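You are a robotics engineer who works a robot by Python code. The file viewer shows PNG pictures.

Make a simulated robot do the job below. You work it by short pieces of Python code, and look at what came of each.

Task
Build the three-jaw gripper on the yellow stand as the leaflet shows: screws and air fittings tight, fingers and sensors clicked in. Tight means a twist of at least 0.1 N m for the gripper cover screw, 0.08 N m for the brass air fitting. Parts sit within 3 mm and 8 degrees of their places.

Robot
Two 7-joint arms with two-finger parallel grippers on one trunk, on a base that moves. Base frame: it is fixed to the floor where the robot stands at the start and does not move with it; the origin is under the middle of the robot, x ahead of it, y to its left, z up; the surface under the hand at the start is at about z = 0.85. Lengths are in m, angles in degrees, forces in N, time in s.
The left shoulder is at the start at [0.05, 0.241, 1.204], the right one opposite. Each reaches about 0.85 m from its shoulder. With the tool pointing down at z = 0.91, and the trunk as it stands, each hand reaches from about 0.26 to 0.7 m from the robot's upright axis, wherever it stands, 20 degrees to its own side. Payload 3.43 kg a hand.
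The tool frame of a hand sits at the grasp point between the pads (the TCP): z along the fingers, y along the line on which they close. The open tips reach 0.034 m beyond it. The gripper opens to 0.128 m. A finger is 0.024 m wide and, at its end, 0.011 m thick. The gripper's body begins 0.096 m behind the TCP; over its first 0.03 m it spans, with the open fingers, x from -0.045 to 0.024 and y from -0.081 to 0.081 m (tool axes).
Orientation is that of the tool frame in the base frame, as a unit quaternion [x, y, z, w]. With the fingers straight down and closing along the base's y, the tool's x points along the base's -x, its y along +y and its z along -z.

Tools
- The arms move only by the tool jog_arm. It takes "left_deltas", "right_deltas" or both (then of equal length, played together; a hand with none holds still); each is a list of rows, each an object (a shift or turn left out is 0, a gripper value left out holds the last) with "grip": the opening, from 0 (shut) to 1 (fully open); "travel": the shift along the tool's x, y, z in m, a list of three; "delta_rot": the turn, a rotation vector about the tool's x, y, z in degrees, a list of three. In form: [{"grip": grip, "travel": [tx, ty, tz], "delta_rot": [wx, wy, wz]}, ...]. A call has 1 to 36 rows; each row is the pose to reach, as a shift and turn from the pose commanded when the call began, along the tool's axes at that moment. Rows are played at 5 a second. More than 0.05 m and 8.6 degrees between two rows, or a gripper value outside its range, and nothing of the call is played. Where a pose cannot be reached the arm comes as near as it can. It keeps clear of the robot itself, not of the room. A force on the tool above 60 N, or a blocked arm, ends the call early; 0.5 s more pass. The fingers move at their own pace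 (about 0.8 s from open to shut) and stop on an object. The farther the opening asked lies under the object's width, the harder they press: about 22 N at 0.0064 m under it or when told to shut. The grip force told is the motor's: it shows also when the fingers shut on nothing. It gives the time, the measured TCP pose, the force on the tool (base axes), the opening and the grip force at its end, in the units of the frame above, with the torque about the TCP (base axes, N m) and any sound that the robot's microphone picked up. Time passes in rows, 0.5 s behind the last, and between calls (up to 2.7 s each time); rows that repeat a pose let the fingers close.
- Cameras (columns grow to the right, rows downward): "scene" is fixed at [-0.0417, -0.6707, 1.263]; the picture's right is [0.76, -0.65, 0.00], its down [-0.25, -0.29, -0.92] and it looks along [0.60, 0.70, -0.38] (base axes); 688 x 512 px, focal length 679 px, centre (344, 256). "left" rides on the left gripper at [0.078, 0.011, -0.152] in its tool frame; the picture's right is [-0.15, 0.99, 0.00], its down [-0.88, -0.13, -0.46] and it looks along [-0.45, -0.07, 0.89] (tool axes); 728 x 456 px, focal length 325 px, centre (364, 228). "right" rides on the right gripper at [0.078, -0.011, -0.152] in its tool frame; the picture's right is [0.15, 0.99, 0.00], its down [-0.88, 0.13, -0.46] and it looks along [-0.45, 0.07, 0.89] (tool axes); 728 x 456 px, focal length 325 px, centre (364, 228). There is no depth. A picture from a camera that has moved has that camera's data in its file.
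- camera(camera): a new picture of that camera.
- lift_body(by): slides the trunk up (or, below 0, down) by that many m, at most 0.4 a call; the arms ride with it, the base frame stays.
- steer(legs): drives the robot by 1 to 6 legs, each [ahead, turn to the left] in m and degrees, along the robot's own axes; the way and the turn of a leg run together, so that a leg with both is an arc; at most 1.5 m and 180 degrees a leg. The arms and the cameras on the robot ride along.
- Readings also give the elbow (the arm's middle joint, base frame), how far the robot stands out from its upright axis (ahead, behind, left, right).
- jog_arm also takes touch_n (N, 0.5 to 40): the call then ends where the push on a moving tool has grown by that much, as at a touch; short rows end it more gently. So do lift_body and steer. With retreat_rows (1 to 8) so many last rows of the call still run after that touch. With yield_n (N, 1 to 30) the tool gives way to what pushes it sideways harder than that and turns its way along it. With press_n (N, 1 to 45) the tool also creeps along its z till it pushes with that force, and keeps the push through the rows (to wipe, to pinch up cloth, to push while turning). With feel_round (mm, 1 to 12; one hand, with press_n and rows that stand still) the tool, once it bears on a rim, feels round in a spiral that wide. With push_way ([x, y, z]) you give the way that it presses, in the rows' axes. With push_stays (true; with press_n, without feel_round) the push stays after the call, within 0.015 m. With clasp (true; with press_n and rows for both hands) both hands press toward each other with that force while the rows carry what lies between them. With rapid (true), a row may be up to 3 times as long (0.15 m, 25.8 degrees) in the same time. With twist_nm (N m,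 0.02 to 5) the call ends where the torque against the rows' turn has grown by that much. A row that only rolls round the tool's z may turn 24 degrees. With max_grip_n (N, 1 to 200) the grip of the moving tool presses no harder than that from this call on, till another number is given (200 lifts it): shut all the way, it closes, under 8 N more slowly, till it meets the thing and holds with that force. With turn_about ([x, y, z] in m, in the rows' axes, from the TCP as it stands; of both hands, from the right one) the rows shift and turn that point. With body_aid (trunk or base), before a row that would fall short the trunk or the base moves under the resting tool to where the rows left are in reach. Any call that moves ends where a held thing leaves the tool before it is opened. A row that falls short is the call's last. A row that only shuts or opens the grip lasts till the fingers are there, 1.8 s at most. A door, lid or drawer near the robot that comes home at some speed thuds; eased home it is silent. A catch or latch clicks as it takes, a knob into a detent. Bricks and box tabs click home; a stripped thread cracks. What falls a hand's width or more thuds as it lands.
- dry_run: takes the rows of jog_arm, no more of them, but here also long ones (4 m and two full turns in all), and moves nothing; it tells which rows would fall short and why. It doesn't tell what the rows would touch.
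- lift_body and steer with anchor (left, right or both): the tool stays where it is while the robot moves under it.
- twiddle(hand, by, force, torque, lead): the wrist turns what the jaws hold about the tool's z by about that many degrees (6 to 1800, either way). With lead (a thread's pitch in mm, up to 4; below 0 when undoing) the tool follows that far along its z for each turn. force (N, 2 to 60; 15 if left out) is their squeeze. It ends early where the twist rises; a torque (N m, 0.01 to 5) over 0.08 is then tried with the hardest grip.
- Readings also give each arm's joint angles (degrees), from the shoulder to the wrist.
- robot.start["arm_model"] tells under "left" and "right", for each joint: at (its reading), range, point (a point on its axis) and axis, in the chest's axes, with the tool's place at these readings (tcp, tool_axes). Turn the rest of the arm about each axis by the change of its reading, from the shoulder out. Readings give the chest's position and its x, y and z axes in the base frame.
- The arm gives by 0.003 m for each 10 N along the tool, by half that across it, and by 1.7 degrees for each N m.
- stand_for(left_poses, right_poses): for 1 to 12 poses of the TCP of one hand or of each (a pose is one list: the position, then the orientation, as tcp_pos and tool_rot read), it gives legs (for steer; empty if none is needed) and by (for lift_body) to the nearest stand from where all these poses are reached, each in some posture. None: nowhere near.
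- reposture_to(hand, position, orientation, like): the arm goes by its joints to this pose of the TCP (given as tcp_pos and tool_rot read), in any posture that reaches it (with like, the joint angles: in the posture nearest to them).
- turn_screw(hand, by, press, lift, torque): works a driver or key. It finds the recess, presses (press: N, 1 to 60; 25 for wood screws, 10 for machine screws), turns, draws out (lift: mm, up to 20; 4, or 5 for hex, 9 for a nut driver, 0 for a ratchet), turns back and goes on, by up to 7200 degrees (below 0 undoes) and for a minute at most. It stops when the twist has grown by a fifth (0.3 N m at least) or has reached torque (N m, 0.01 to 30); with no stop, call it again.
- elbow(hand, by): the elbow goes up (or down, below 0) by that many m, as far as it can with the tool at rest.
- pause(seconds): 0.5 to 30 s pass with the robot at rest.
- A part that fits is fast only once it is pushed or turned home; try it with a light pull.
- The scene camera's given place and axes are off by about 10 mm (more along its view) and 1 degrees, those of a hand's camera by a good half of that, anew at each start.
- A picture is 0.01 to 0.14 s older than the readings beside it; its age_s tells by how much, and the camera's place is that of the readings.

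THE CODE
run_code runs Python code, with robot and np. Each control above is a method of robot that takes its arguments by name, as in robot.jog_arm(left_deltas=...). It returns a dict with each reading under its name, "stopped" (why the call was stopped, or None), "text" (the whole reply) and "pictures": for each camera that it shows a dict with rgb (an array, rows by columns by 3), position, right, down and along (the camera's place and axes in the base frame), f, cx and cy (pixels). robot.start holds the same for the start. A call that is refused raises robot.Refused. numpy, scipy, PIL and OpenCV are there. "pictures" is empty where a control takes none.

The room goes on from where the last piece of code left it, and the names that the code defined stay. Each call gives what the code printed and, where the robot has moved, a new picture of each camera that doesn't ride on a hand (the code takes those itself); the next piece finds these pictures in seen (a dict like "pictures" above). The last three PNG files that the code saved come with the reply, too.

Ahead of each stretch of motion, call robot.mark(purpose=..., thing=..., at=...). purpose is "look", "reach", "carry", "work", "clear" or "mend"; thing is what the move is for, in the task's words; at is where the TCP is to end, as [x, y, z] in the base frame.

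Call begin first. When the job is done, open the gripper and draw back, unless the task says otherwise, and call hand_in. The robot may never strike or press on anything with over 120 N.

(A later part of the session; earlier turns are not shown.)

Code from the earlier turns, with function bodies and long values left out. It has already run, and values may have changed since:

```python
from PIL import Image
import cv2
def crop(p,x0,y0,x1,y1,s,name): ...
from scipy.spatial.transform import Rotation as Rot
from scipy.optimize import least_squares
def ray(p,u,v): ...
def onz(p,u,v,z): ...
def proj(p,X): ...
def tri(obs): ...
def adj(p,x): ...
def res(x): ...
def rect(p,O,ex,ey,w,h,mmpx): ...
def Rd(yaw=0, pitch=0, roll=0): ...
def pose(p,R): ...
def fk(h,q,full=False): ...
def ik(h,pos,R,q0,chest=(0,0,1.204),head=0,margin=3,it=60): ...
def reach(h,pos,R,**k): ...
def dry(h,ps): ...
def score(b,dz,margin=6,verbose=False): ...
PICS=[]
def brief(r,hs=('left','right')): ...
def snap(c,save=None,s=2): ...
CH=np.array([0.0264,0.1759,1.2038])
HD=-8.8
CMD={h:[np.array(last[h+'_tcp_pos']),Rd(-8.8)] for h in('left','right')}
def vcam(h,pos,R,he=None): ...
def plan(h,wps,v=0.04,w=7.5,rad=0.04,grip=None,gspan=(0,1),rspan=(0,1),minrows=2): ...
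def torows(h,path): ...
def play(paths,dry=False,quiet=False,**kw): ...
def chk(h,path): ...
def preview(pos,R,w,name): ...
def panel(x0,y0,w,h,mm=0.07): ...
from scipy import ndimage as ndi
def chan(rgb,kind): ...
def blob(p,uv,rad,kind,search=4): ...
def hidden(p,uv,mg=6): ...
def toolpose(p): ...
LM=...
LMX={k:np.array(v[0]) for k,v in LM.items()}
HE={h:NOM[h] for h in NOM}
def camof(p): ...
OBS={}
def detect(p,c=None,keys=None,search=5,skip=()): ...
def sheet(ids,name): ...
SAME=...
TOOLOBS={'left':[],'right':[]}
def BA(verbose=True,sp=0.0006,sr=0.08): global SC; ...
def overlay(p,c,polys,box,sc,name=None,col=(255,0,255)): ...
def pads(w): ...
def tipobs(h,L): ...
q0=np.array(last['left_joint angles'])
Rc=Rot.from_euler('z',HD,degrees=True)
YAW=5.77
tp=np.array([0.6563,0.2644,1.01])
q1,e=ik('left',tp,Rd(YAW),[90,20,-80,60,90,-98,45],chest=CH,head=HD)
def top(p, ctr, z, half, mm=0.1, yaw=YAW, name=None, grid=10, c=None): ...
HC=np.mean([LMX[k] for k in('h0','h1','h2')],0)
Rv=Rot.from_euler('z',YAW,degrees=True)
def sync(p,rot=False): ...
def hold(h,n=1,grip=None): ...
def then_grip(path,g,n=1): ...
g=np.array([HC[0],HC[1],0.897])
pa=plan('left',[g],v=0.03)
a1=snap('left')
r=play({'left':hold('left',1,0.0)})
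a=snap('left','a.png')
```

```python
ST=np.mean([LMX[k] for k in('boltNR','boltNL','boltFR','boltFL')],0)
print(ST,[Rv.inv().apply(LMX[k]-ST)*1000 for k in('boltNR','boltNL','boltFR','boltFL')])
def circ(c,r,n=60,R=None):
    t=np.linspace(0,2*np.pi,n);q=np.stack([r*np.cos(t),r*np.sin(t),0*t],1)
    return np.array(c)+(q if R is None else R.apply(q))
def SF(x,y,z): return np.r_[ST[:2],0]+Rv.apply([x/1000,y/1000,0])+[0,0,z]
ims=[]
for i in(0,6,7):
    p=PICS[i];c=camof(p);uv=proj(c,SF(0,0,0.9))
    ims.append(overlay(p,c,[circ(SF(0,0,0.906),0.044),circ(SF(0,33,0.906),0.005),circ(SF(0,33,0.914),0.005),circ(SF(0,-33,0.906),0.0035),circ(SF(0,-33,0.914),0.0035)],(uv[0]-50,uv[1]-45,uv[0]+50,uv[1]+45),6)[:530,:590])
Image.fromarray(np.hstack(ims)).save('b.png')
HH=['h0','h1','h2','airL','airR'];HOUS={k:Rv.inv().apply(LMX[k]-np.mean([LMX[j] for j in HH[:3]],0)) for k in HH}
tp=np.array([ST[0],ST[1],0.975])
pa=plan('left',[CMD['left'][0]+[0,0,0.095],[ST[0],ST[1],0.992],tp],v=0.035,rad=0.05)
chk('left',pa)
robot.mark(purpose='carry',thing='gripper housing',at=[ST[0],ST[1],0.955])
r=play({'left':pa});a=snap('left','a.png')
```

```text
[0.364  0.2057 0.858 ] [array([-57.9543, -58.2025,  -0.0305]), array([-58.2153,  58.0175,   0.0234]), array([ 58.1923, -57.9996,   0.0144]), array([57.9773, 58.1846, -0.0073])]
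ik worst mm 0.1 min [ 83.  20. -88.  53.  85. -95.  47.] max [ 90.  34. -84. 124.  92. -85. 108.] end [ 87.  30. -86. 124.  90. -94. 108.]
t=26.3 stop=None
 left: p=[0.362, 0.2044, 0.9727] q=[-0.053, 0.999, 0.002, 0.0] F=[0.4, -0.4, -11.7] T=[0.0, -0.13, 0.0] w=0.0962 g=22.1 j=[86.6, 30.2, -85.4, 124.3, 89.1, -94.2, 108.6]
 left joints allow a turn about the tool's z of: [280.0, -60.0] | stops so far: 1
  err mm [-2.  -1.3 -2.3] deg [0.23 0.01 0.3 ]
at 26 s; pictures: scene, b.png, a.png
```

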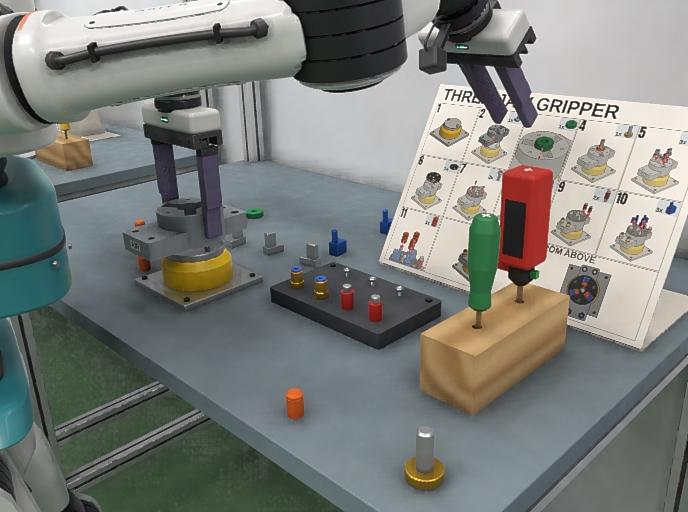

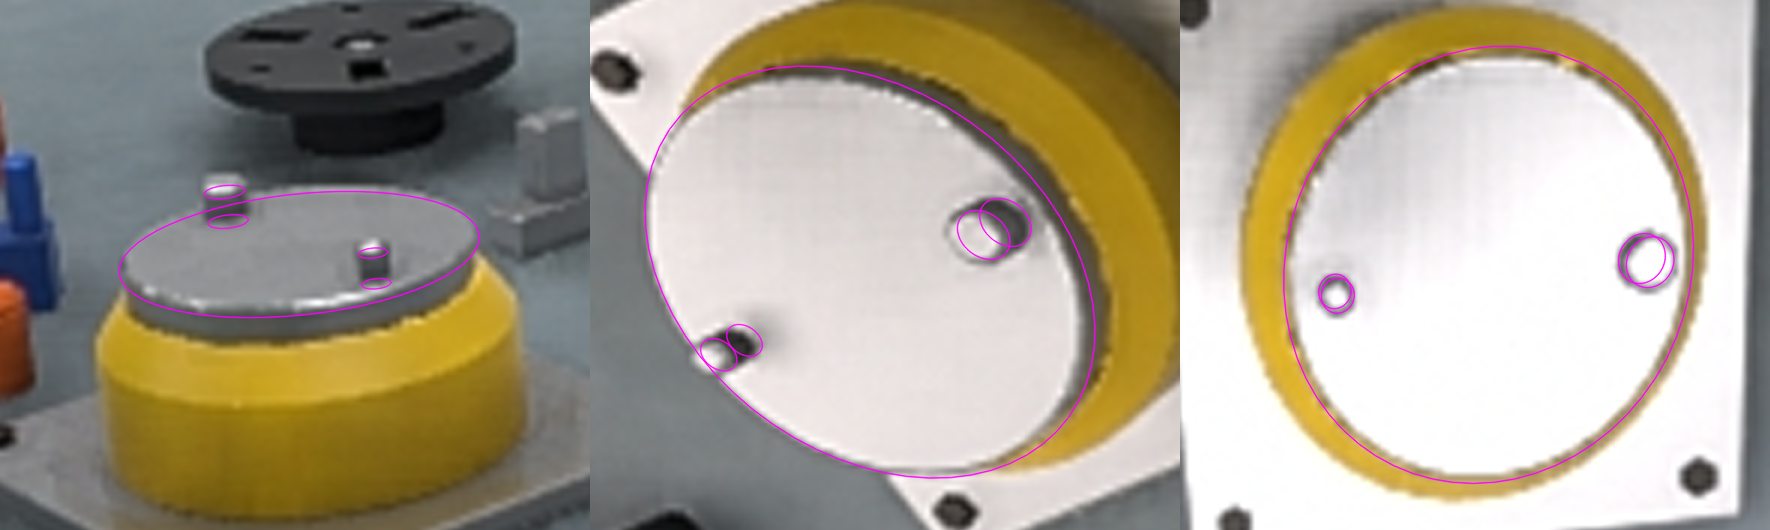

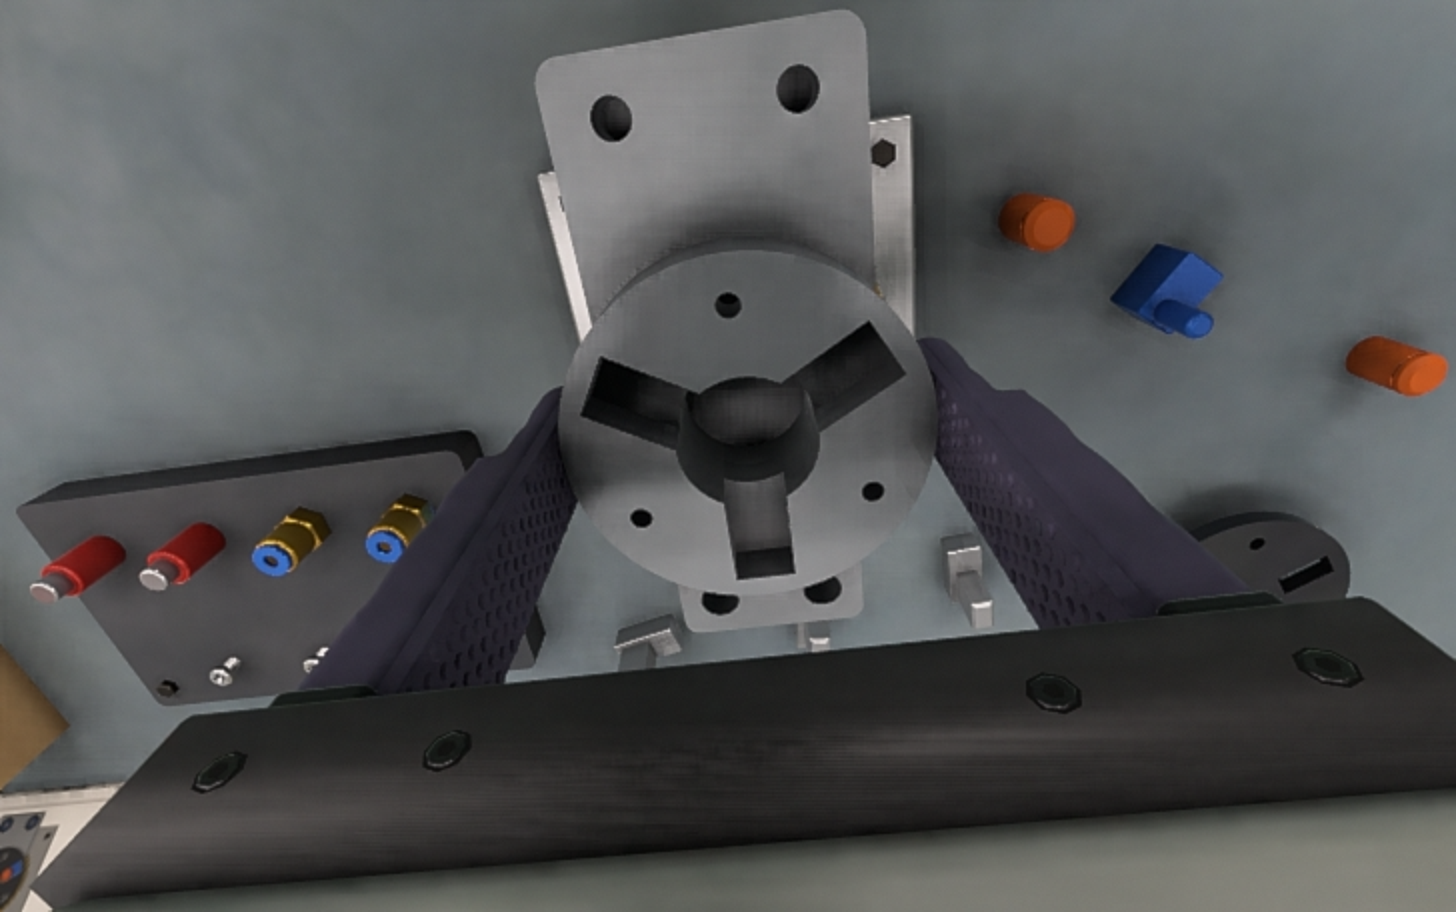

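```python
detect(a,keys=['boltNL','or1','or2','c0','trR']);print(OBS[a['id']].keys())
s,sd=BA();print(a['fit'][0],np.degrees((a['fit'][1]*Rd(YAW).inv()).as_rotvec()))
def findpts(p,c,pts3,rads,search=5,kind='dark'):
    o={}
    for k,X in pts3.items():
        uv=proj(c,X);rad=rads[k]*c['f']/((X-c['position'])@c['along'])
        b=blob(p,uv,rad,kind,search)
        if b is not None and .55<b[1]/rad<1.5:o[k]=b[0]
    return o
def fitbody(c,model,obs,p0,R0,sp=(5,5,5),sr=(2,2,5),sg=0.15):
    ks=list(obs);M=np.array([model[k] for k in ks]);U=np.array([obs[k] for k in ks])
    def f(x):
        R=Rot.from_rotvec(np.radians(x[3:]))*R0
        return np.r_[((proj(c,p0+x[:3]/1000+R.apply(M))-U)/sg).ravel(),x[:3]/sp,x[3:]/sr]
    s=least_squares(f,np.zeros(6));x=s.x
    print('  fit',ks,'rms px',round(float(np.sqrt(np.mean(s.fun[:-6]**2))*sg),2))
    return p0+x[:3]/1000,Rot.from_rotvec(np.radians(x[3:]))*R0
HR={'h0':.003,'h1':.003,'h2':.003,'airL':.0048,'airR':.0048}
c=camof(a);p0=a['fit'][0]+[0,0,-0.003]
ob=findpts(a,c,{k:p0+Rv.apply(v) for k,v in HOUS.items()},HR)
hp,hR=fitbody(c,HOUS,ob,p0,Rv)
ST=np.mean([LMX[k] for k in('boltNR','boltNL','boltFR','boltFL')],0)
print('housing top',hp,np.degrees((hR*Rv.inv()).as_rotvec()),'bottom-stand',(hp+hR.apply([0,0,-0.046])-ST)*1000)
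print('stand yaw',np.degrees(np.arctan2(*(LMX['boltFR']+LMX['boltFL']-LMX['boltNR']-LMX['boltNL'])[[1,0]])),np.degrees(np.arctan2(*(LMX['boltNL']+LMX['boltFL']-LMX['boltNR']-LMX['boltFR'])[[1,0]]))-90)
```

```text
dict_keys(['boltNL', 'or1', 'or2', 'c0', 'trR'])
cost 26.0 n 219
scene [ -4.89   6.84 -10.88   0.95  -1.84   0.97] +- [1.53 1.63 1.33 0.09 0.08 0.09]
left [-5.41 -4.62  5.76  0.25 -0.25 -0.35] +- [0.34 0.3  0.31 0.1  0.08 0.06]
right [-0.97 -1.41 -2.89  0.21  0.24 -0.36] +- [0.37 0.36 0.32 0.09 0.08 0.06]
0 scene 13 rms 0.17 [] 
1 left 11 rms 0.1 [] [-0.    0.32  0.14  0.09  0.01  0.04]
2 right 18 rms 0.07 [] [ 0.19  0.02  0.33  0.01 -0.02 -0.04]
3 left 2 rms 0.19 [] [ 0.06  0.23 -0.04  0.02 -0.    0.  ]
4 right 2 rms 0.19 [] [ 0.17 -0.07  0.13 -0.01 -0.03 -0.01]
6 left 14 rms 0.09 [] [-0.33 -0.09 -0.15 -0.01  0.03  0.05]
7 right 16 rms 0.09 [] [-0.32  0.34 -0.24  0.01  0.03 -0.02]
9 left 6 rms 0.08 [] [-0.25 -0.29 -0.1  -0.05  0.01  0.01]
10 left 6 rms 0.06 [] [ 0.51 -0.11 -0.38  0.05  0.   -0.02]
12 left 5 rms 0.18 [] [-0.   -0.34  0.32 -0.09 -0.06 -0.06]
[0.3619 0.2044 0.9734] [ 0.1202 -0.1176  0.203 ]
  fit ['h0', 'h1', 'h2', 'airL', 'airR'] rms px 0.03
housing top [0.3616 0.2042 0.9704] [-0.0323 -0.5144 -0.0726] bottom-stand [-1.839  -1.6181 66.455 ]
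stand yaw 5.846935892490612 5.880770795855199
at 26 s; pictures: none, as the robot has not moved
```

```python
sync(a)
Rn=Rot.from_euler('y',0.35,degrees=True)*Rot.from_euler('z',0.15,degrees=True)*CMD['left'][1]
p1=CMD['left'][0]+[0.0021,0.0016,0]
pa=[(p1+[0,0,-0.003],Rn,None)]+[(p1+[0,0,-d],Rn,None) for d in(0.005,0.008,0.011,0.014,0.017,0.019,0.021,0.023)]
robot.mark(purpose='carry',thing='gripper housing',at=[ST[0],ST[1],0.956])
r=play({'left':pa},touch_n=9)
a=snap('left','a.png');sc=snap('scene');crop(sc,110,180,280,320,7,'b.png')
detect(a,keys=['boltNL','or1','or2','c0','trR']);print(OBS[a['id']].keys())
def locate(p,sp=0.7,sr=0.1,verbose=True):
    o=OBS[p['id']];p0,R0=toolpose(p);ks=list(o)
    X=np.array([LMX[k] for k in ks]).reshape(-1,3);U=np.array([o[k] for k in ks]).reshape(-1,2);sg=np.array([.4 if k[:2]=='or' or k=='green' else .2 for k in ks])[:,None]
    g=lambda x:(p0+x[:3]/1000,Rot.from_rotvec(np.radians(x[3:]))*R0)
    s=least_squares(lambda x:np.r_[((proj(vcam(p['cam'],*g(x),HE),X)-U)/sg).ravel(),x[:3]/sp,x[3:]/sr],np.zeros(6),loss='soft_l1',f_scale=2)
    p['fit']=g(s.x)
    if verbose:print(' loc',p['id'],p['fit'][0],'d',np.round(s.x,2),'vs cmd mm',np.round((p['fit'][0]-CMD[p['cam']][0])*1000,1),'deg',np.round(np.degrees((p['fit'][1]*CMD[p['cam']][1].inv()).as_rotvec()),2),{k:round(float(e),1) for k,e in zip(ks,np.linalg.norm(proj(camof(p),X)-U,axis=1))})
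    return camof(p)
c=locate(a);p0=a['fit'][0]+[0,0,-0.003]
ob=findpts(a,c,{k:p0+Rv.apply(v) for k,v in HOUS.items()},HR);hp,hR=fitbody(c,HOUS,ob,p0,Rv)
print('housing top',hp,np.degrees((hR*Rv.inv()).as_rotvec()),'bottom-stand',(hp+hR.apply([0,0,-0.046])-ST)*1000)
```

```text
t=28.4 stop=stopped in row 8 (left hand): the force on the tool changed by as much as was asked; the commanded pose now lies on the row's line, as far along as the tool got
 left: p=[0.364, 0.2071, 0.9606] q=[-0.053, 0.999, -0.001, -0.004] F=[-0.3, -3.4, -10.9] T=[-0.09, -0.07, 0.03] w=0.0962 g=22.2 j=[84.9, 31.3, -86.3, 123.9, 87.4, -93.0, 107.3]
 left joints allow a turn about the tool's z of: [280.0, -60.0] | stops so far: 1 | stopped in row 8 (left hand): the force on the tool changed by as much as was asked; the commanded pose now lies on the row's line, as far along as the tool got
  err mm [0. 0. 0.] deg [0. 0. 0.]
dict_keys(['boltNL', 'or1', 'c0', 'trR'])
 loc 13 [0.3641 0.2067 0.9602] d [ 0.07 -0.45 -0.24 -0.11 -0.02 -0.04] vs cmd mm [ 0.1 -0.4 -0.4] deg [-0.1   0.01 -0.09] {'boltNL': 0.1, 'or1': 0.4, 'c0': 0.0, 'trR': 0.0}
  fit ['h0', 'h1', 'h2', 'airL', 'airR'] rms px 0.03
housing top [0.3638 0.2065 0.9573] [-0.3451 -0.123  -0.0463] bottom-stand [-0.035   0.4253 53.2944]
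at 28 s; pictures: scene, a.png, b.png
```

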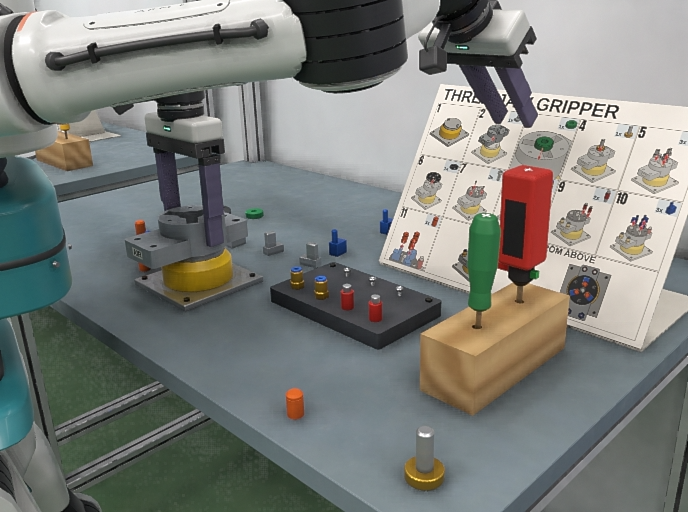

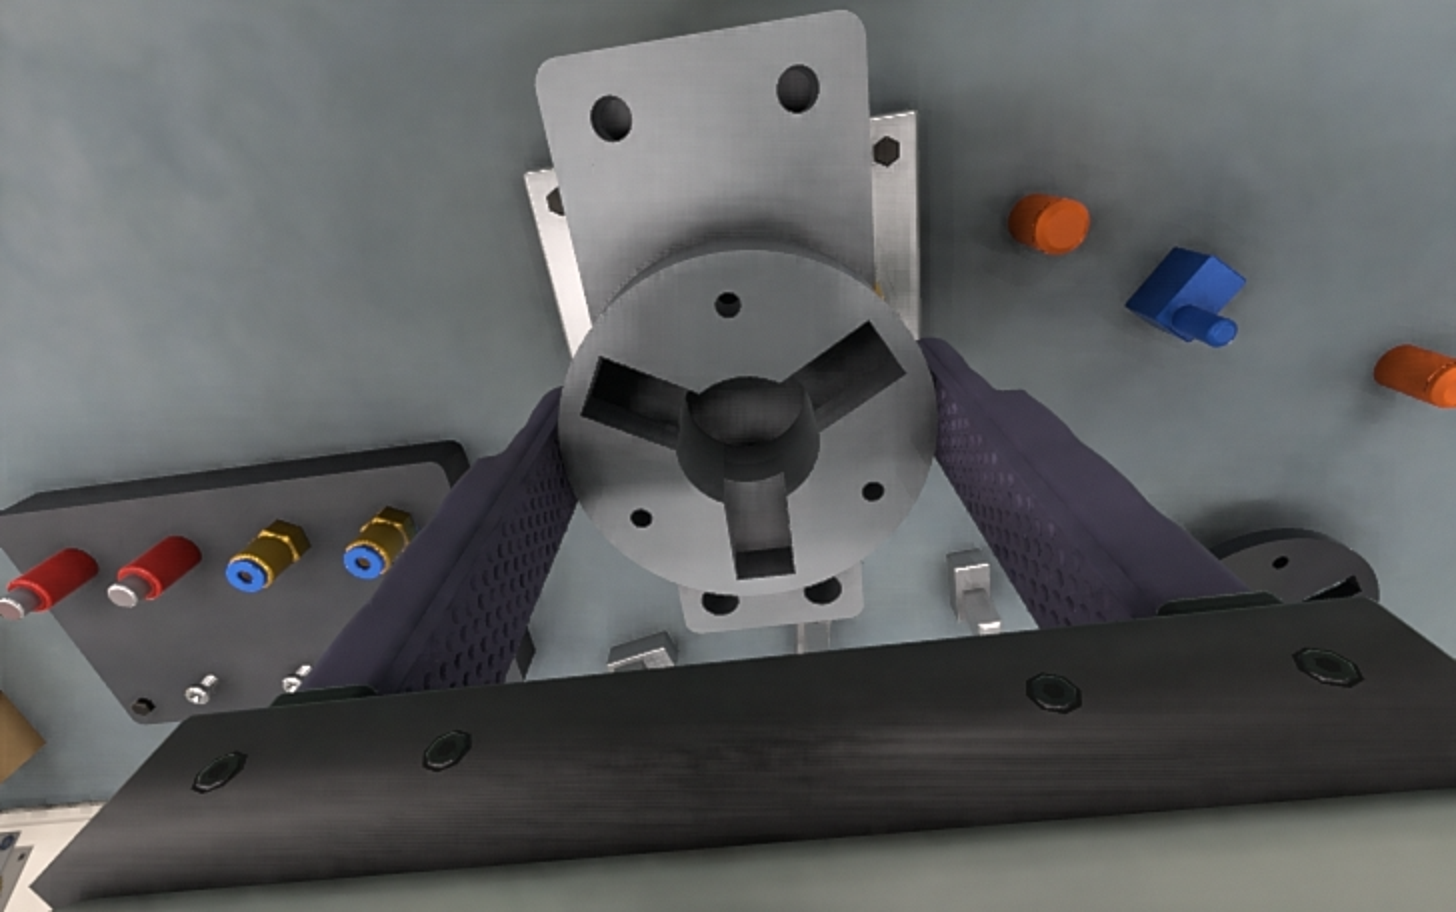

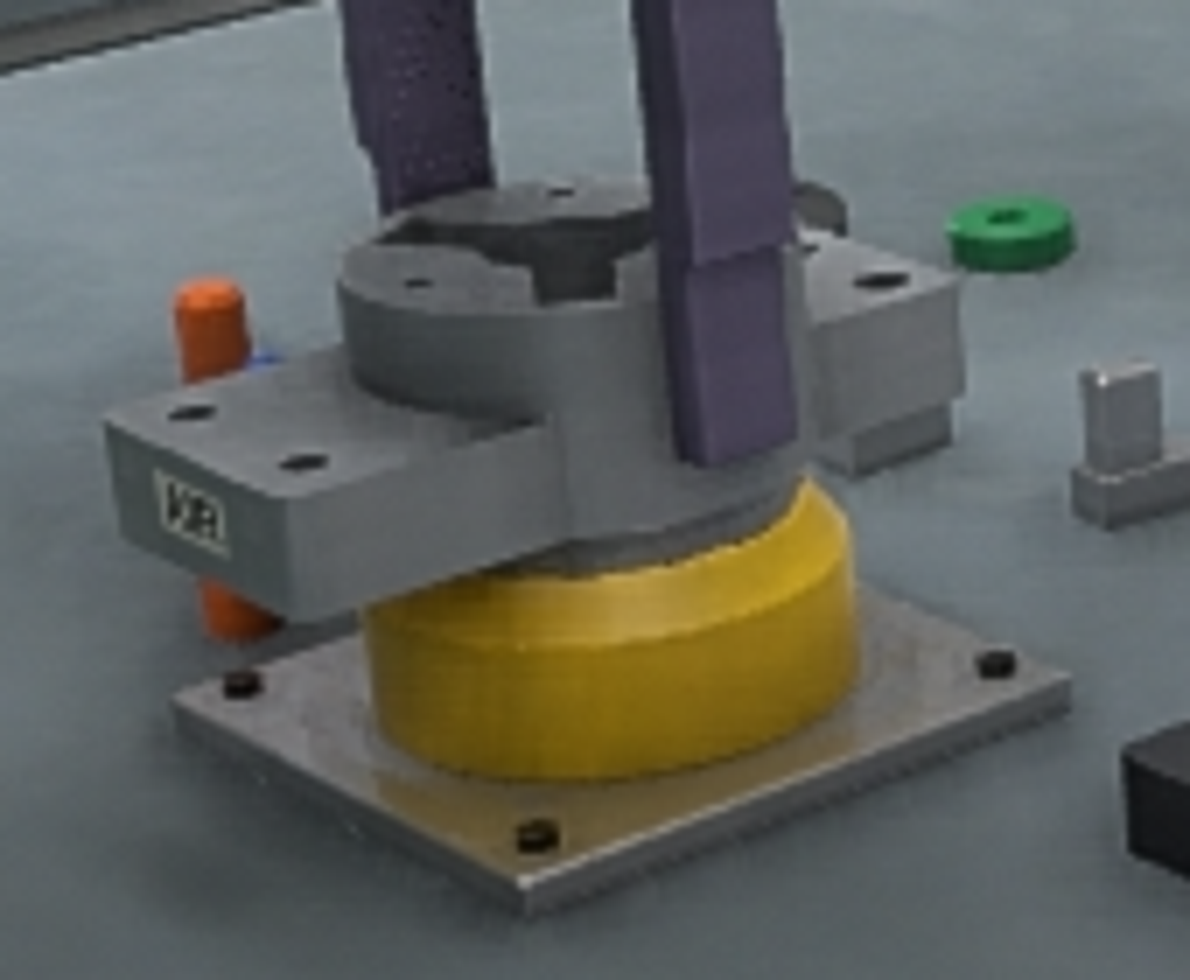

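```python
sync(a)
p1=CMD['left'][0]+[0,-0.0005,0];Rn=Rot.from_euler('x',0.2,degrees=True)*CMD['left'][1]
pa=[(p1+[0,0,-d],Rn,None) for d in(0.002,0.004,0.006,0.0075,0.0075,0.0075)]
r=play({'left':pa})
a=snap('left');detect(a,keys=['boltNL','or1','c0','trR'])
c=locate(a);p0=a['fit'][0]+[0,0,-0.003]
ob=findpts(a,c,{k:p0+Rv.apply(v) for k,v in HOUS.items()},HR);hp,hR=fitbody(c,HOUS,ob,p0,Rv)
print('housing top',hp,np.degrees((hR*Rv.inv()).as_rotvec()),'bottom-stand',(hp+hR.apply([0,0,-0.046])-ST)*1000)
```

```text
t=29.7 stop=None
 left: p=[0.3643, 0.2053, 0.9598] q=[-0.053, 0.999, 0.0, -0.003] F=[0.2, -0.1, 8.9] T=[0.05, 0.05, -0.03] w=0.0962 g=21.6 j=[84.7, 31.0, -86.4, 123.7, 87.1, -93.1, 107.3]
 left joints allow a turn about the tool's z of: [280.0, -60.0] | stops so far: 1
  err mm [ 0.2 -0.9  7.1] deg [-0.08 -0.11 -0.  ]
 loc 15 [0.3641 0.2064 0.9592] d [-0.08  0.82 -0.52 -0.02  0.01  0.01] vs cmd mm [0.  0.2 6.5] deg [-0.06 -0.09 -0.07] {'boltNL': 0.1, 'or1': 0.3, 'c0': 0.1}
  fit ['h0', 'h1', 'h2', 'airL', 'airR'] rms px 0.01
housing top [0.3638 0.2062 0.9566] [-0.0522 -0.1374 -0.0129] bottom-stand [ 0.0204  0.3591 52.6055]
at 30 s; pictures: scene
```

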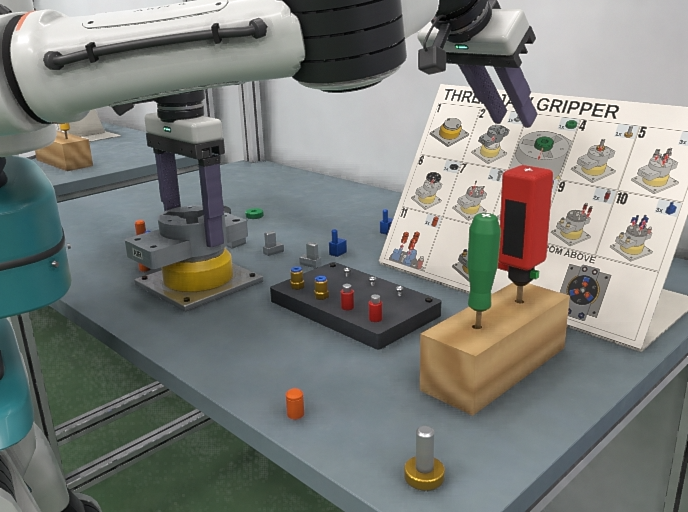

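```python
def edges(p,c,X,N,search=2.5,kind='gray',pol=0):
    """X: 3D points on an edge, N: 3D offsets giving the outward side. returns pixel points, normals, strength"""
    g=chan(p['rgb'],kind) if isinstance(kind,str) else kind
    uv=proj(c,X);T=proj(c,X+N[1]*1e-4)-uv;T/=np.linalg.norm(T,axis=1)[:,None]
    n=np.stack([-T[:,1],T[:,0]],1);o=proj(c,X+N[0]*1e-4)-uv;n*=np.sign((n*o).sum(1))[:,None]
    ts=np.arange(-search-1,search+1.001,0.1)
    pr=0
    for k in(-.7,0,.7):
        q=uv[:,None]+k*T[:,None]+ts[None,:,None]*n[:,None]-.5
        pr=pr+cv2.remap(g,q[...,0].astype('f4'),q[...,1].astype('f4'),cv2.INTER_CUBIC)/3
    d=ndi.gaussian_filter1d(pr,5,axis=1,order=1)*10
    d=np.abs(d) if pol==0 else d*pol
    d[:,:10]=0;d[:,-10:]=0
    i=d.argmax(1);st=d.max(1);st[(i<=10)|(i>=len(ts)-11)]=0
    return uv+ts[i][:,None]*n,n,st
def arc(ctr,r,a0=0,a1=360,n=40,R=None):
    t=np.radians(np.linspace(a0,a1,n,endpoint=False));o=np.stack([np.cos(t),np.sin(t),0*t],1);T=np.stack([-np.sin(t),np.cos(t),0*t],1)
    if R is not None:o=R.apply(o);T=R.apply(T)
    return np.array(ctr)+r*o,(o,T)
p=PICS[0];c=camof(p);HC=np.mean([LMX[k] for k in HH[:3]],0);print(HC)
ims=[overlay(p,c,[circ([HC[0],HC[1],z],0.048) for z in(0.847,HC[2])],(290,190,370,250),10),overlay(p,c,[circ(SF(0,0,z),0.044) for z in(0.9095,)]+[circ(SF(0,0,0.9015),0.044)],(155,225,235,285),10)]
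sc=snap('scene');c=camof(sc)
ims2=[overlay(sc,c,[circ(SF(0,0,z),0.048) for z in(0.9095,0.9566)],(155,200,235,275),10),overlay(sc,c,[],(155,200,235,275),10)]
Image.fromarray(np.vstack([np.hstack(ims),np.hstack(ims2)])).save('a.png')
```

```text
[0.655  0.2648 0.8941]
at 30 s; pictures: a.png
```

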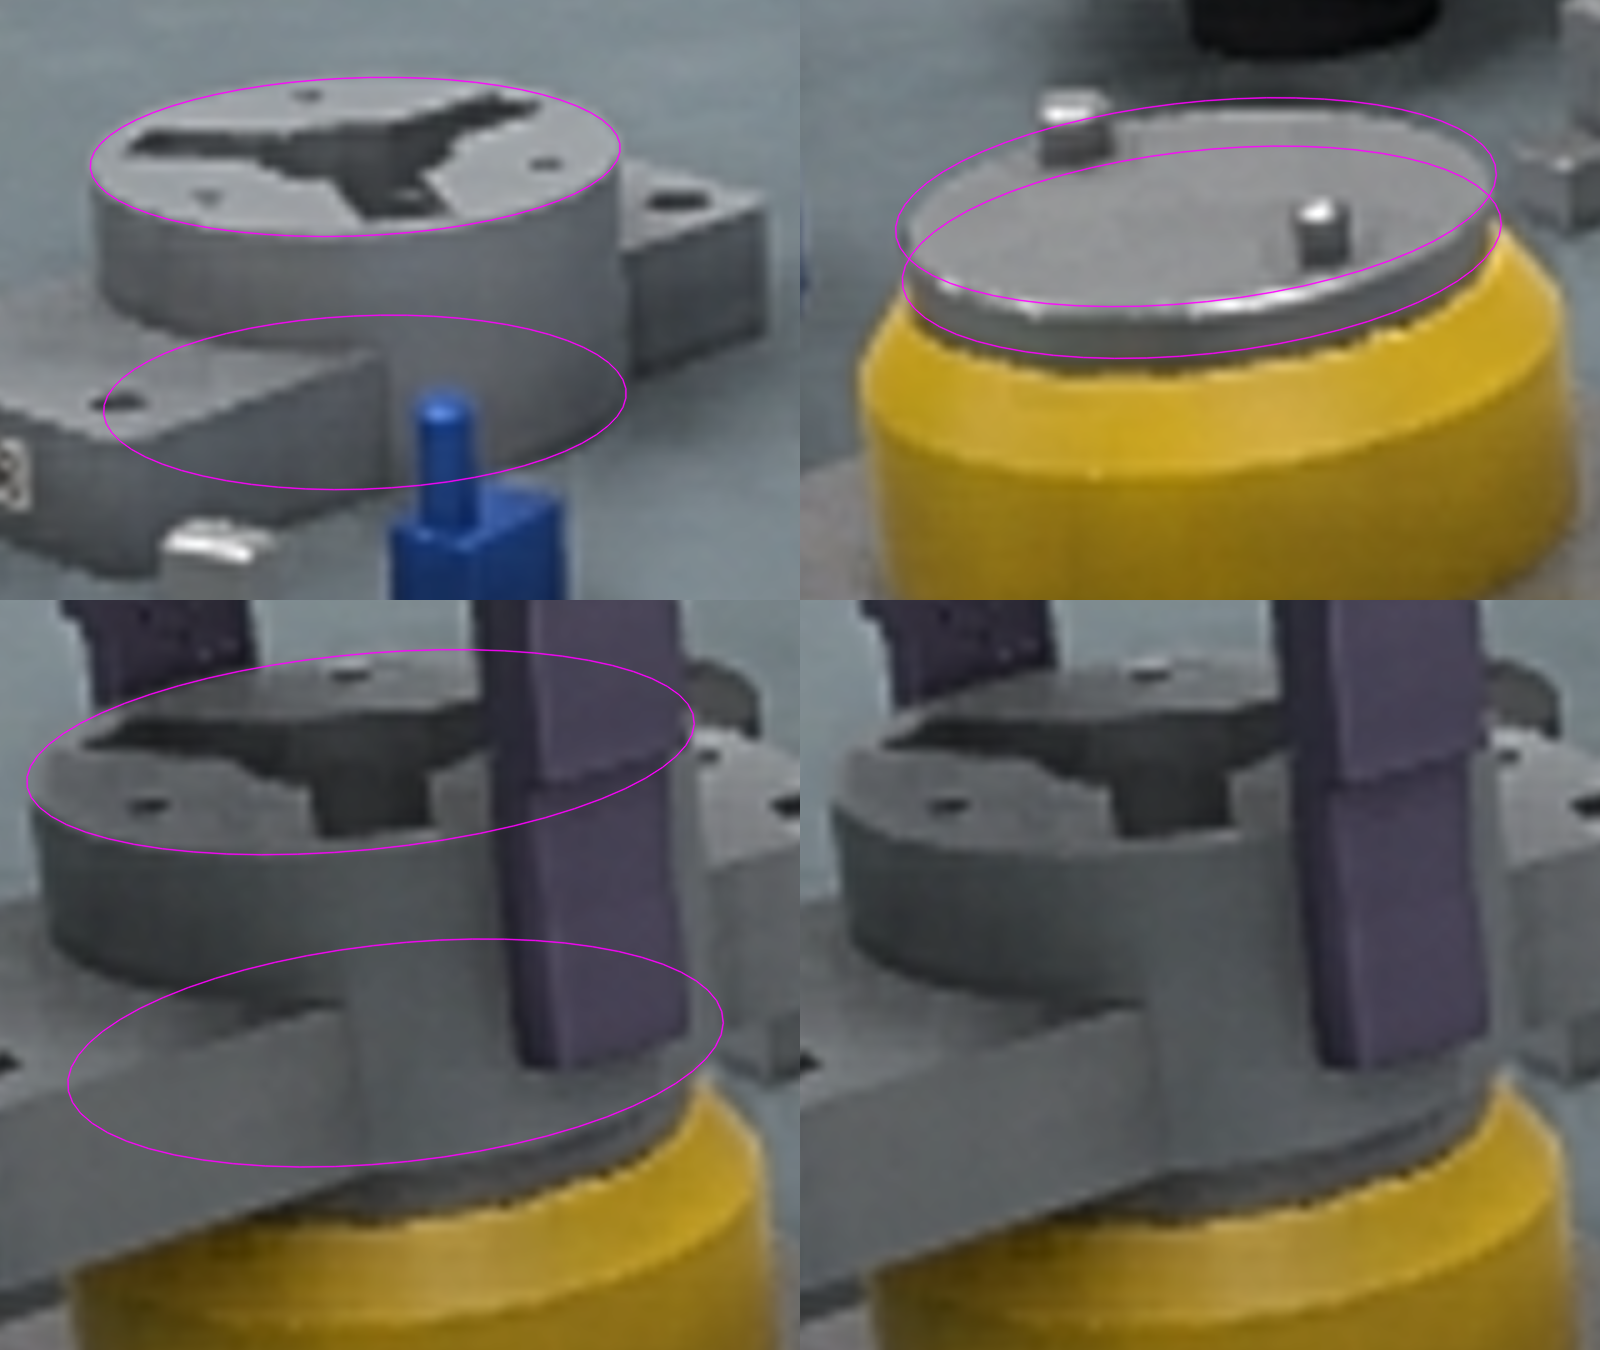

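```python
def fitcyl(views,x0,kind,search=2.5,show=None,fixz0=None,minst=4,iters=3):
    """upright cylinder silhouette; x=(cx,cy,z0,z1,r)"""
    x=np.array(x0,float)
    def sil(c,x,n=48):
        t=np.linspace(0,2*np.pi,n,endpoint=False);o=np.stack([np.cos(t),np.sin(t),0*t],1);T=np.stack([-np.sin(t),np.cos(t),0*t],1);out=[]
        for z,sg in((x[2],-1),(x[3],1)):
            X=np.r_[x[:2],z]+x[4]*o;v=c['position']-X;side=(v*o).sum(1)>0
            m=side if sg<0 else ~side
            out.append((np.full(m.sum(),sg),o[m],T[m]))
        return [np.concatenate(a) for a in zip(*out)]
    for it in range(iters):
        D=[]
        for p in views:
            c=camof(p);sg,o,T=sil(c,x);X=np.c_[np.tile(x[:2],(len(sg),1)),np.where(sg<0,x[2],x[3])]+x[4]*o
            uv,n,st=edges(p,c,X,(o,T),search if it==0 else 1.5,kind,-1);m=(st>minst)&~np.array([hidden(p,u,2) for u in uv]);D.append((c,sg[m],o[m],uv[m],n[m]))
        def f(y):
            y=y/1000;r=[((proj(c,np.c_[np.tile(y[:2],(len(sg),1)),np.where(sg<0,y[2],y[3])]+y[4]*o)-uv)*n).sum(1) for c,sg,o,uv,n in D]
            if fixz0:r.append([(y[2]-fixz0)*5e3])
            return np.concatenate(r)
        s=least_squares(f,x*1000,loss='soft_l1',f_scale=.3);x=s.x/1000
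    print('cyl',x,'rms',round(float(np.sqrt(np.mean(s.fun**2))),2),len(s.fun))
    if show:
        ims=[]
        for p in views:
            c=camof(p);X=np.r_[x[:2],(x[2]+x[3])/2];uv=proj(c,X);hw=max(x[4]*1.5,(x[3]-x[2])*.9)*c['f']/((X-c['position'])@c['along'])+4;hw=int(hw)
            ims.append(cv2.resize(overlay(p,c,[circ(np.r_[x[:2],z],x[4]) for z in x[2:4]],(uv[0]-hw,uv[1]-hw,uv[0]+hw,uv[1]+hw),200/hw),(400,400)))
        Image.fromarray(np.hstack(ims)).save(show)
    return x
ring=fitcyl([PICS[i] for i in(0,1,6,9,10)],[*LMX['green'][:2],0.847,0.857,0.016],'green',show='a.png')
cap1=fitcyl([PICS[i] for i in(0,1,7,12,13)],[*LMX['or1'][:2],0.847,0.873,0.009],'orange',show='b.png')
```

```text
cyl [0.6021 0.4271 0.8479 0.8567 0.0173] rms 0.37 239
cyl [0.3255 0.3159 0.8477 0.8744 0.0084] rms 0.34 240
at 30 s; pictures: a.png, b.png
```

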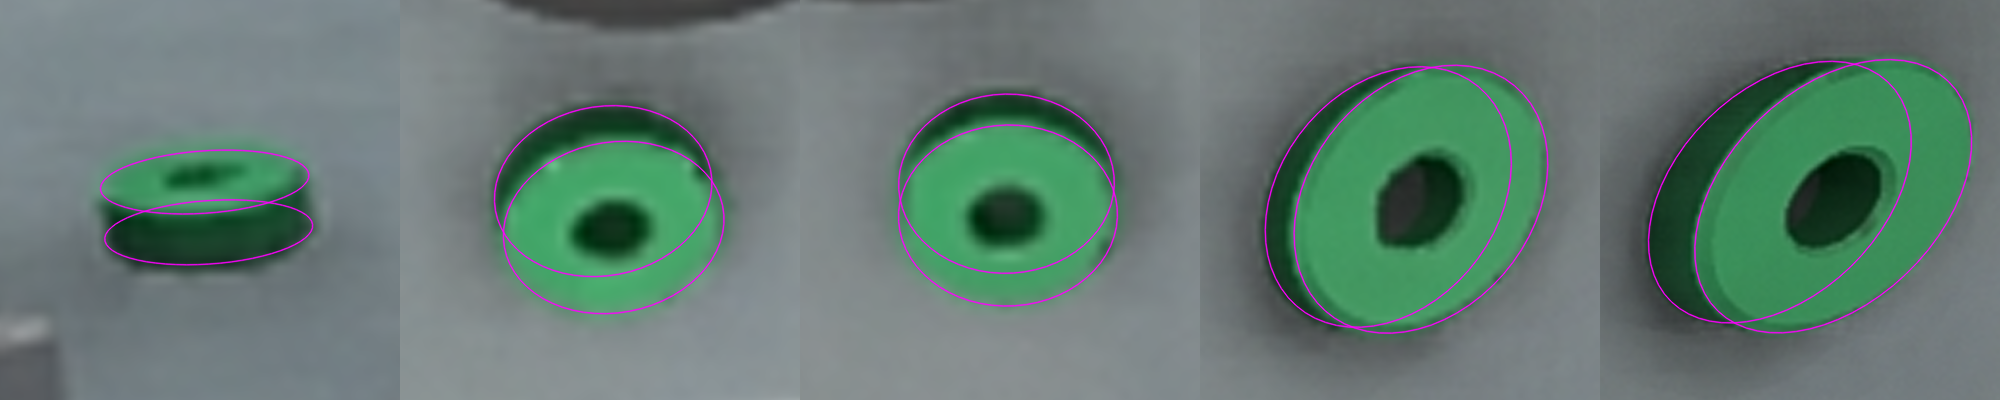

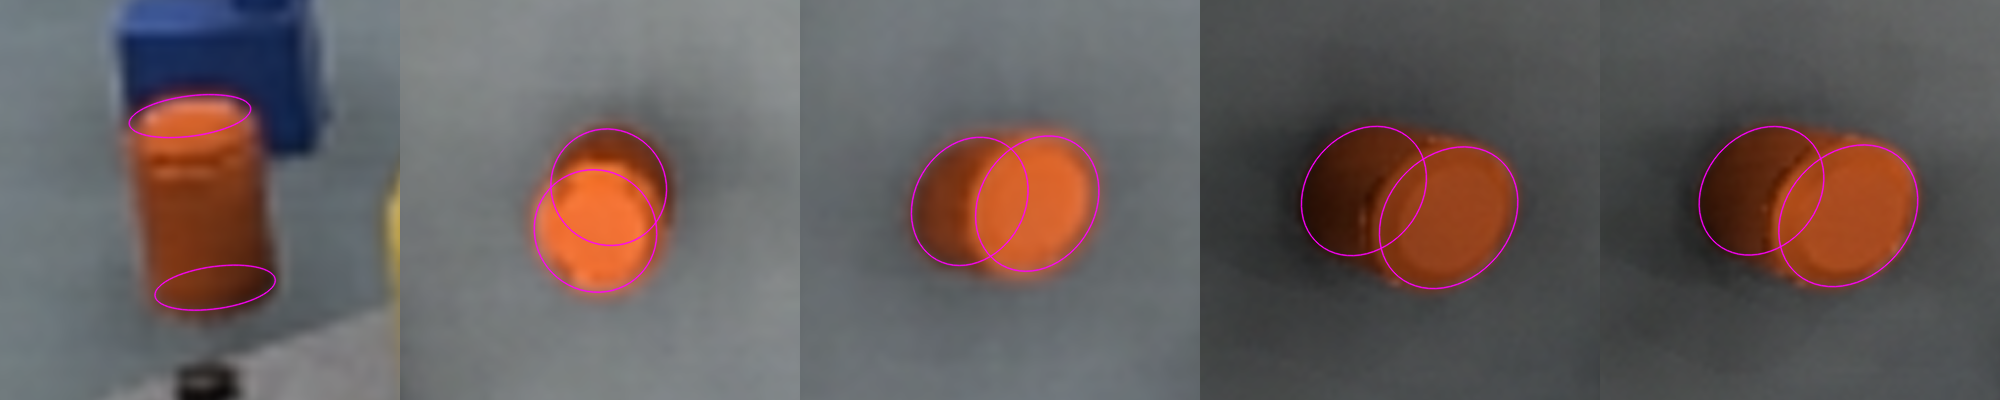

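```python
TZ=0.8465
CMD['left'][0]=np.array([0.3641,0.2064,0.9565])
A0=np.array([0.3638,0.2062,0.9563])   # top centre of the seated housing
def AF(x,y,z=0): return A0+Rv.apply([x/1000,y/1000,z/1000])
for k in HH: LM.pop(k)
for k,v in HOUS.items(): LM['A'+k]=(None,HR[k],'dark');LMX['A'+k]=A0+Rv.apply(v)
SAME+=[['Ah0','Ah1','Ah2'],['AairL','AairR']]
for k,y in(('AsL',17),('AsR',-17)): LM[k]=(None,.0062,'dark');LMX[k]=AF(66,y,-22)
SAME.append(['AsL','AsR'])
robot.mark(purpose='clear',thing='gripper housing',at=[0.364,0.206,1.02])
r=play({'left':hold('left',1,0.9)},quiet=True)
g=np.array([ring[0],ring[1],TZ+0.0055+0.034])
pa=plan('left',[[0.364,0.2064,1.03],[g[0],g[1],0.99],(g,Rd(YAW))],v=0.04,rad=0.05,grip=0.055/0.128,gspan=(0.35,1))
chk('left',pa)
robot.mark(purpose='reach',thing='green ring',at=list(g))
r=play({'left':pa});a=snap('left','a.png');detect(a,keys=['green']);print(OBS[a['id']]);c=locate(a)
x=fitcyl([a],ring,'green',show='b.png',fixz0=ring[2])
```

```text
ik worst mm 0.1 min [ 77.  31. -86.  79.  83. -99.  44.] max [ 91.  52. -80. 124.  97. -84. 108.] end [ 77.  50. -85.  79.  83. -84.  44.]
t=34.6 stop=None
 left: p=[0.6029, 0.426, 0.8835] q=[-0.051, 0.999, 0.0, -0.002] F=[-0.9, 1.0, 1.3] T=[-0.04, 0.0, -0.01] w=0.0547 g=0.1 j=[76.6, 49.3, -84.7, 78.1, 82.5, -83.5, 43.4]
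 left joints allow a turn about the tool's z of: [210.0, -130.0] | stops so far: 1
  err mm [ 0.8 -1.1 -2.5] deg [-0.01  0.23  0.07]
{'green': array([375.0739, 199.8312])}
 loc 17 [0.603  0.4259 0.884 ] d [ 0.31 -0.61  0.12 -0.01 -0.    0.  ] vs cmd mm [ 0.9 -1.1 -2. ] deg [0.03 0.17 0.08] {'green': 0.1}
cyl [0.602  0.4271 0.8479 0.8573 0.0172] rms 0.16 49
at 35 s; pictures: scene, a.png, b.png
```

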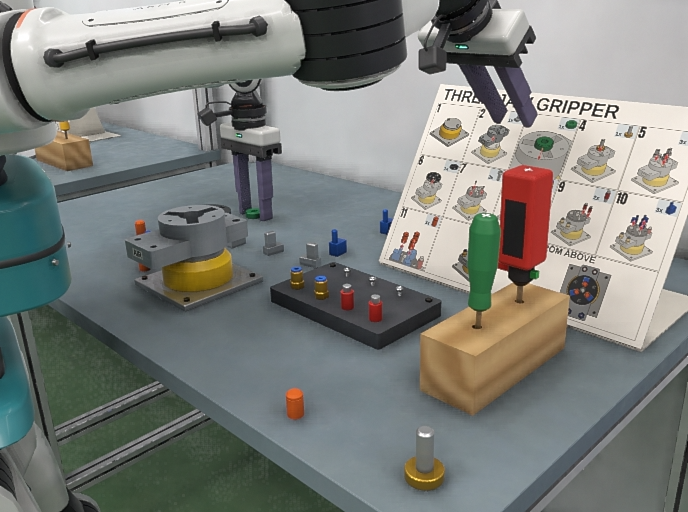

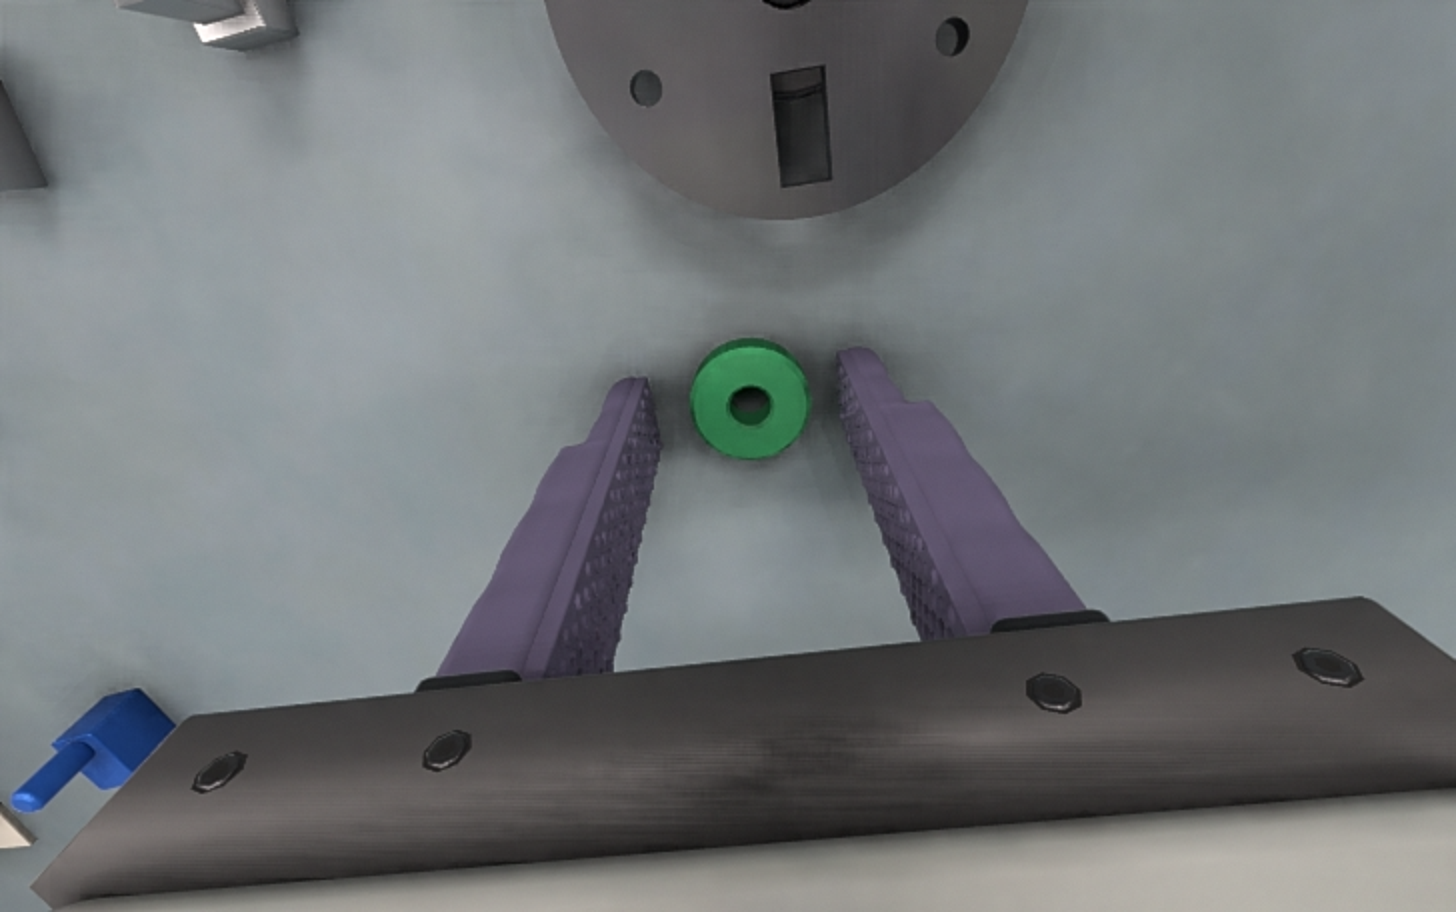

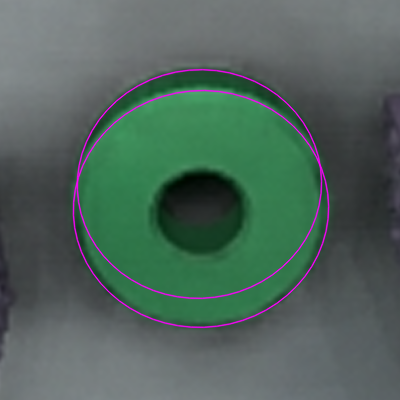

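```python
detect(a,keys=['green','c1','c2']);c=locate(a);sync(a)
g=np.array([ring[0],ring[1],0.8858])
r=play({'left':[(g,Rd(YAW),None),(g,Rd(YAW),0.0)]})
a1=snap('left');detect(a1,keys=['c1','c2']);locate(a1);ringz=a1['fit'][0][2]
LM.pop('green')
tp=AF(0,0,0);tp[2]=A0[2]+(ringz-TZ)+0.006
pa=plan('left',[[g[0],g[1],1.025],[tp[0],tp[1],1.03],tp],v=0.04,rad=0.06)
robot.mark(purpose='carry',thing='green ring',at=[tp[0],tp[1],A0[2]+0.035])
if r['left_gripper_width']>0.03:
    r=play({'left':pa});a=snap('left','a.png');detect(a);print(OBS[a['id']].keys());sheet([a['id']],'b.png')
```

```text
loc 17 [0.6033 0.4254 0.8814] d [ 0.57 -1.19 -2.53 -0.02 -0.13 -0.06] vs cmd mm [ 1.2 -1.7 -4.6] deg [0.02 0.04 0.02] {'green': 1.6, 'c1': 0.5, 'c2': 0.3}
t=35.8 stop=None
 left: p=[0.6018, 0.4278, 0.8882] q=[-0.05, 0.999, 0.0, -0.001] F=[0.8, -0.2, 0.1] T=[0.02, 0.01, -0.01] w=0.0339 g=22.1 j=[76.8, 49.9, -84.5, 78.9, 82.6, -83.9, 43.5]
 left joints allow a turn about the tool's z of: [210.0, -130.0] | stops so far: 1
  err mm [-0.3  0.7  2.4] deg [-0.01  0.11 -0.04]
 loc 18 [0.6018 0.4273 0.8845] d [ 0.24 -0.72 -4.07 -0.02 -0.04 -0.11] vs cmd mm [-0.4  0.2 -1.3] deg [ 0.04  0.04 -0.23] {'c1': 0.2, 'c2': 0.2}
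t=39.2 stop=None
 left: p=[0.3624, 0.2073, 0.9994] q=[-0.05, 0.999, 0.0, -0.001] F=[-0.6, -0.7, -0.1] T=[-0.02, -0.01, 0.0] w=0.0339 g=21.8 j=[88.7, 30.8, -81.8, 124.2, 93.3, -96.8, 108.0]
 left joints allow a turn about the tool's z of: [280.0, -60.0] | stops so far: 1
  err mm [-1.4  1.1 -0.9] deg [-0.01  0.11 -0.04]
dict_keys(['boltNR', 'boltNL', 'or1', 'or2', 'c0', 'c1', 'c2', 'trR', 'Ah0', 'AairL', 'AairR', 'AsR'])
at 39 s; pictures: scene, a.png, b.png
```

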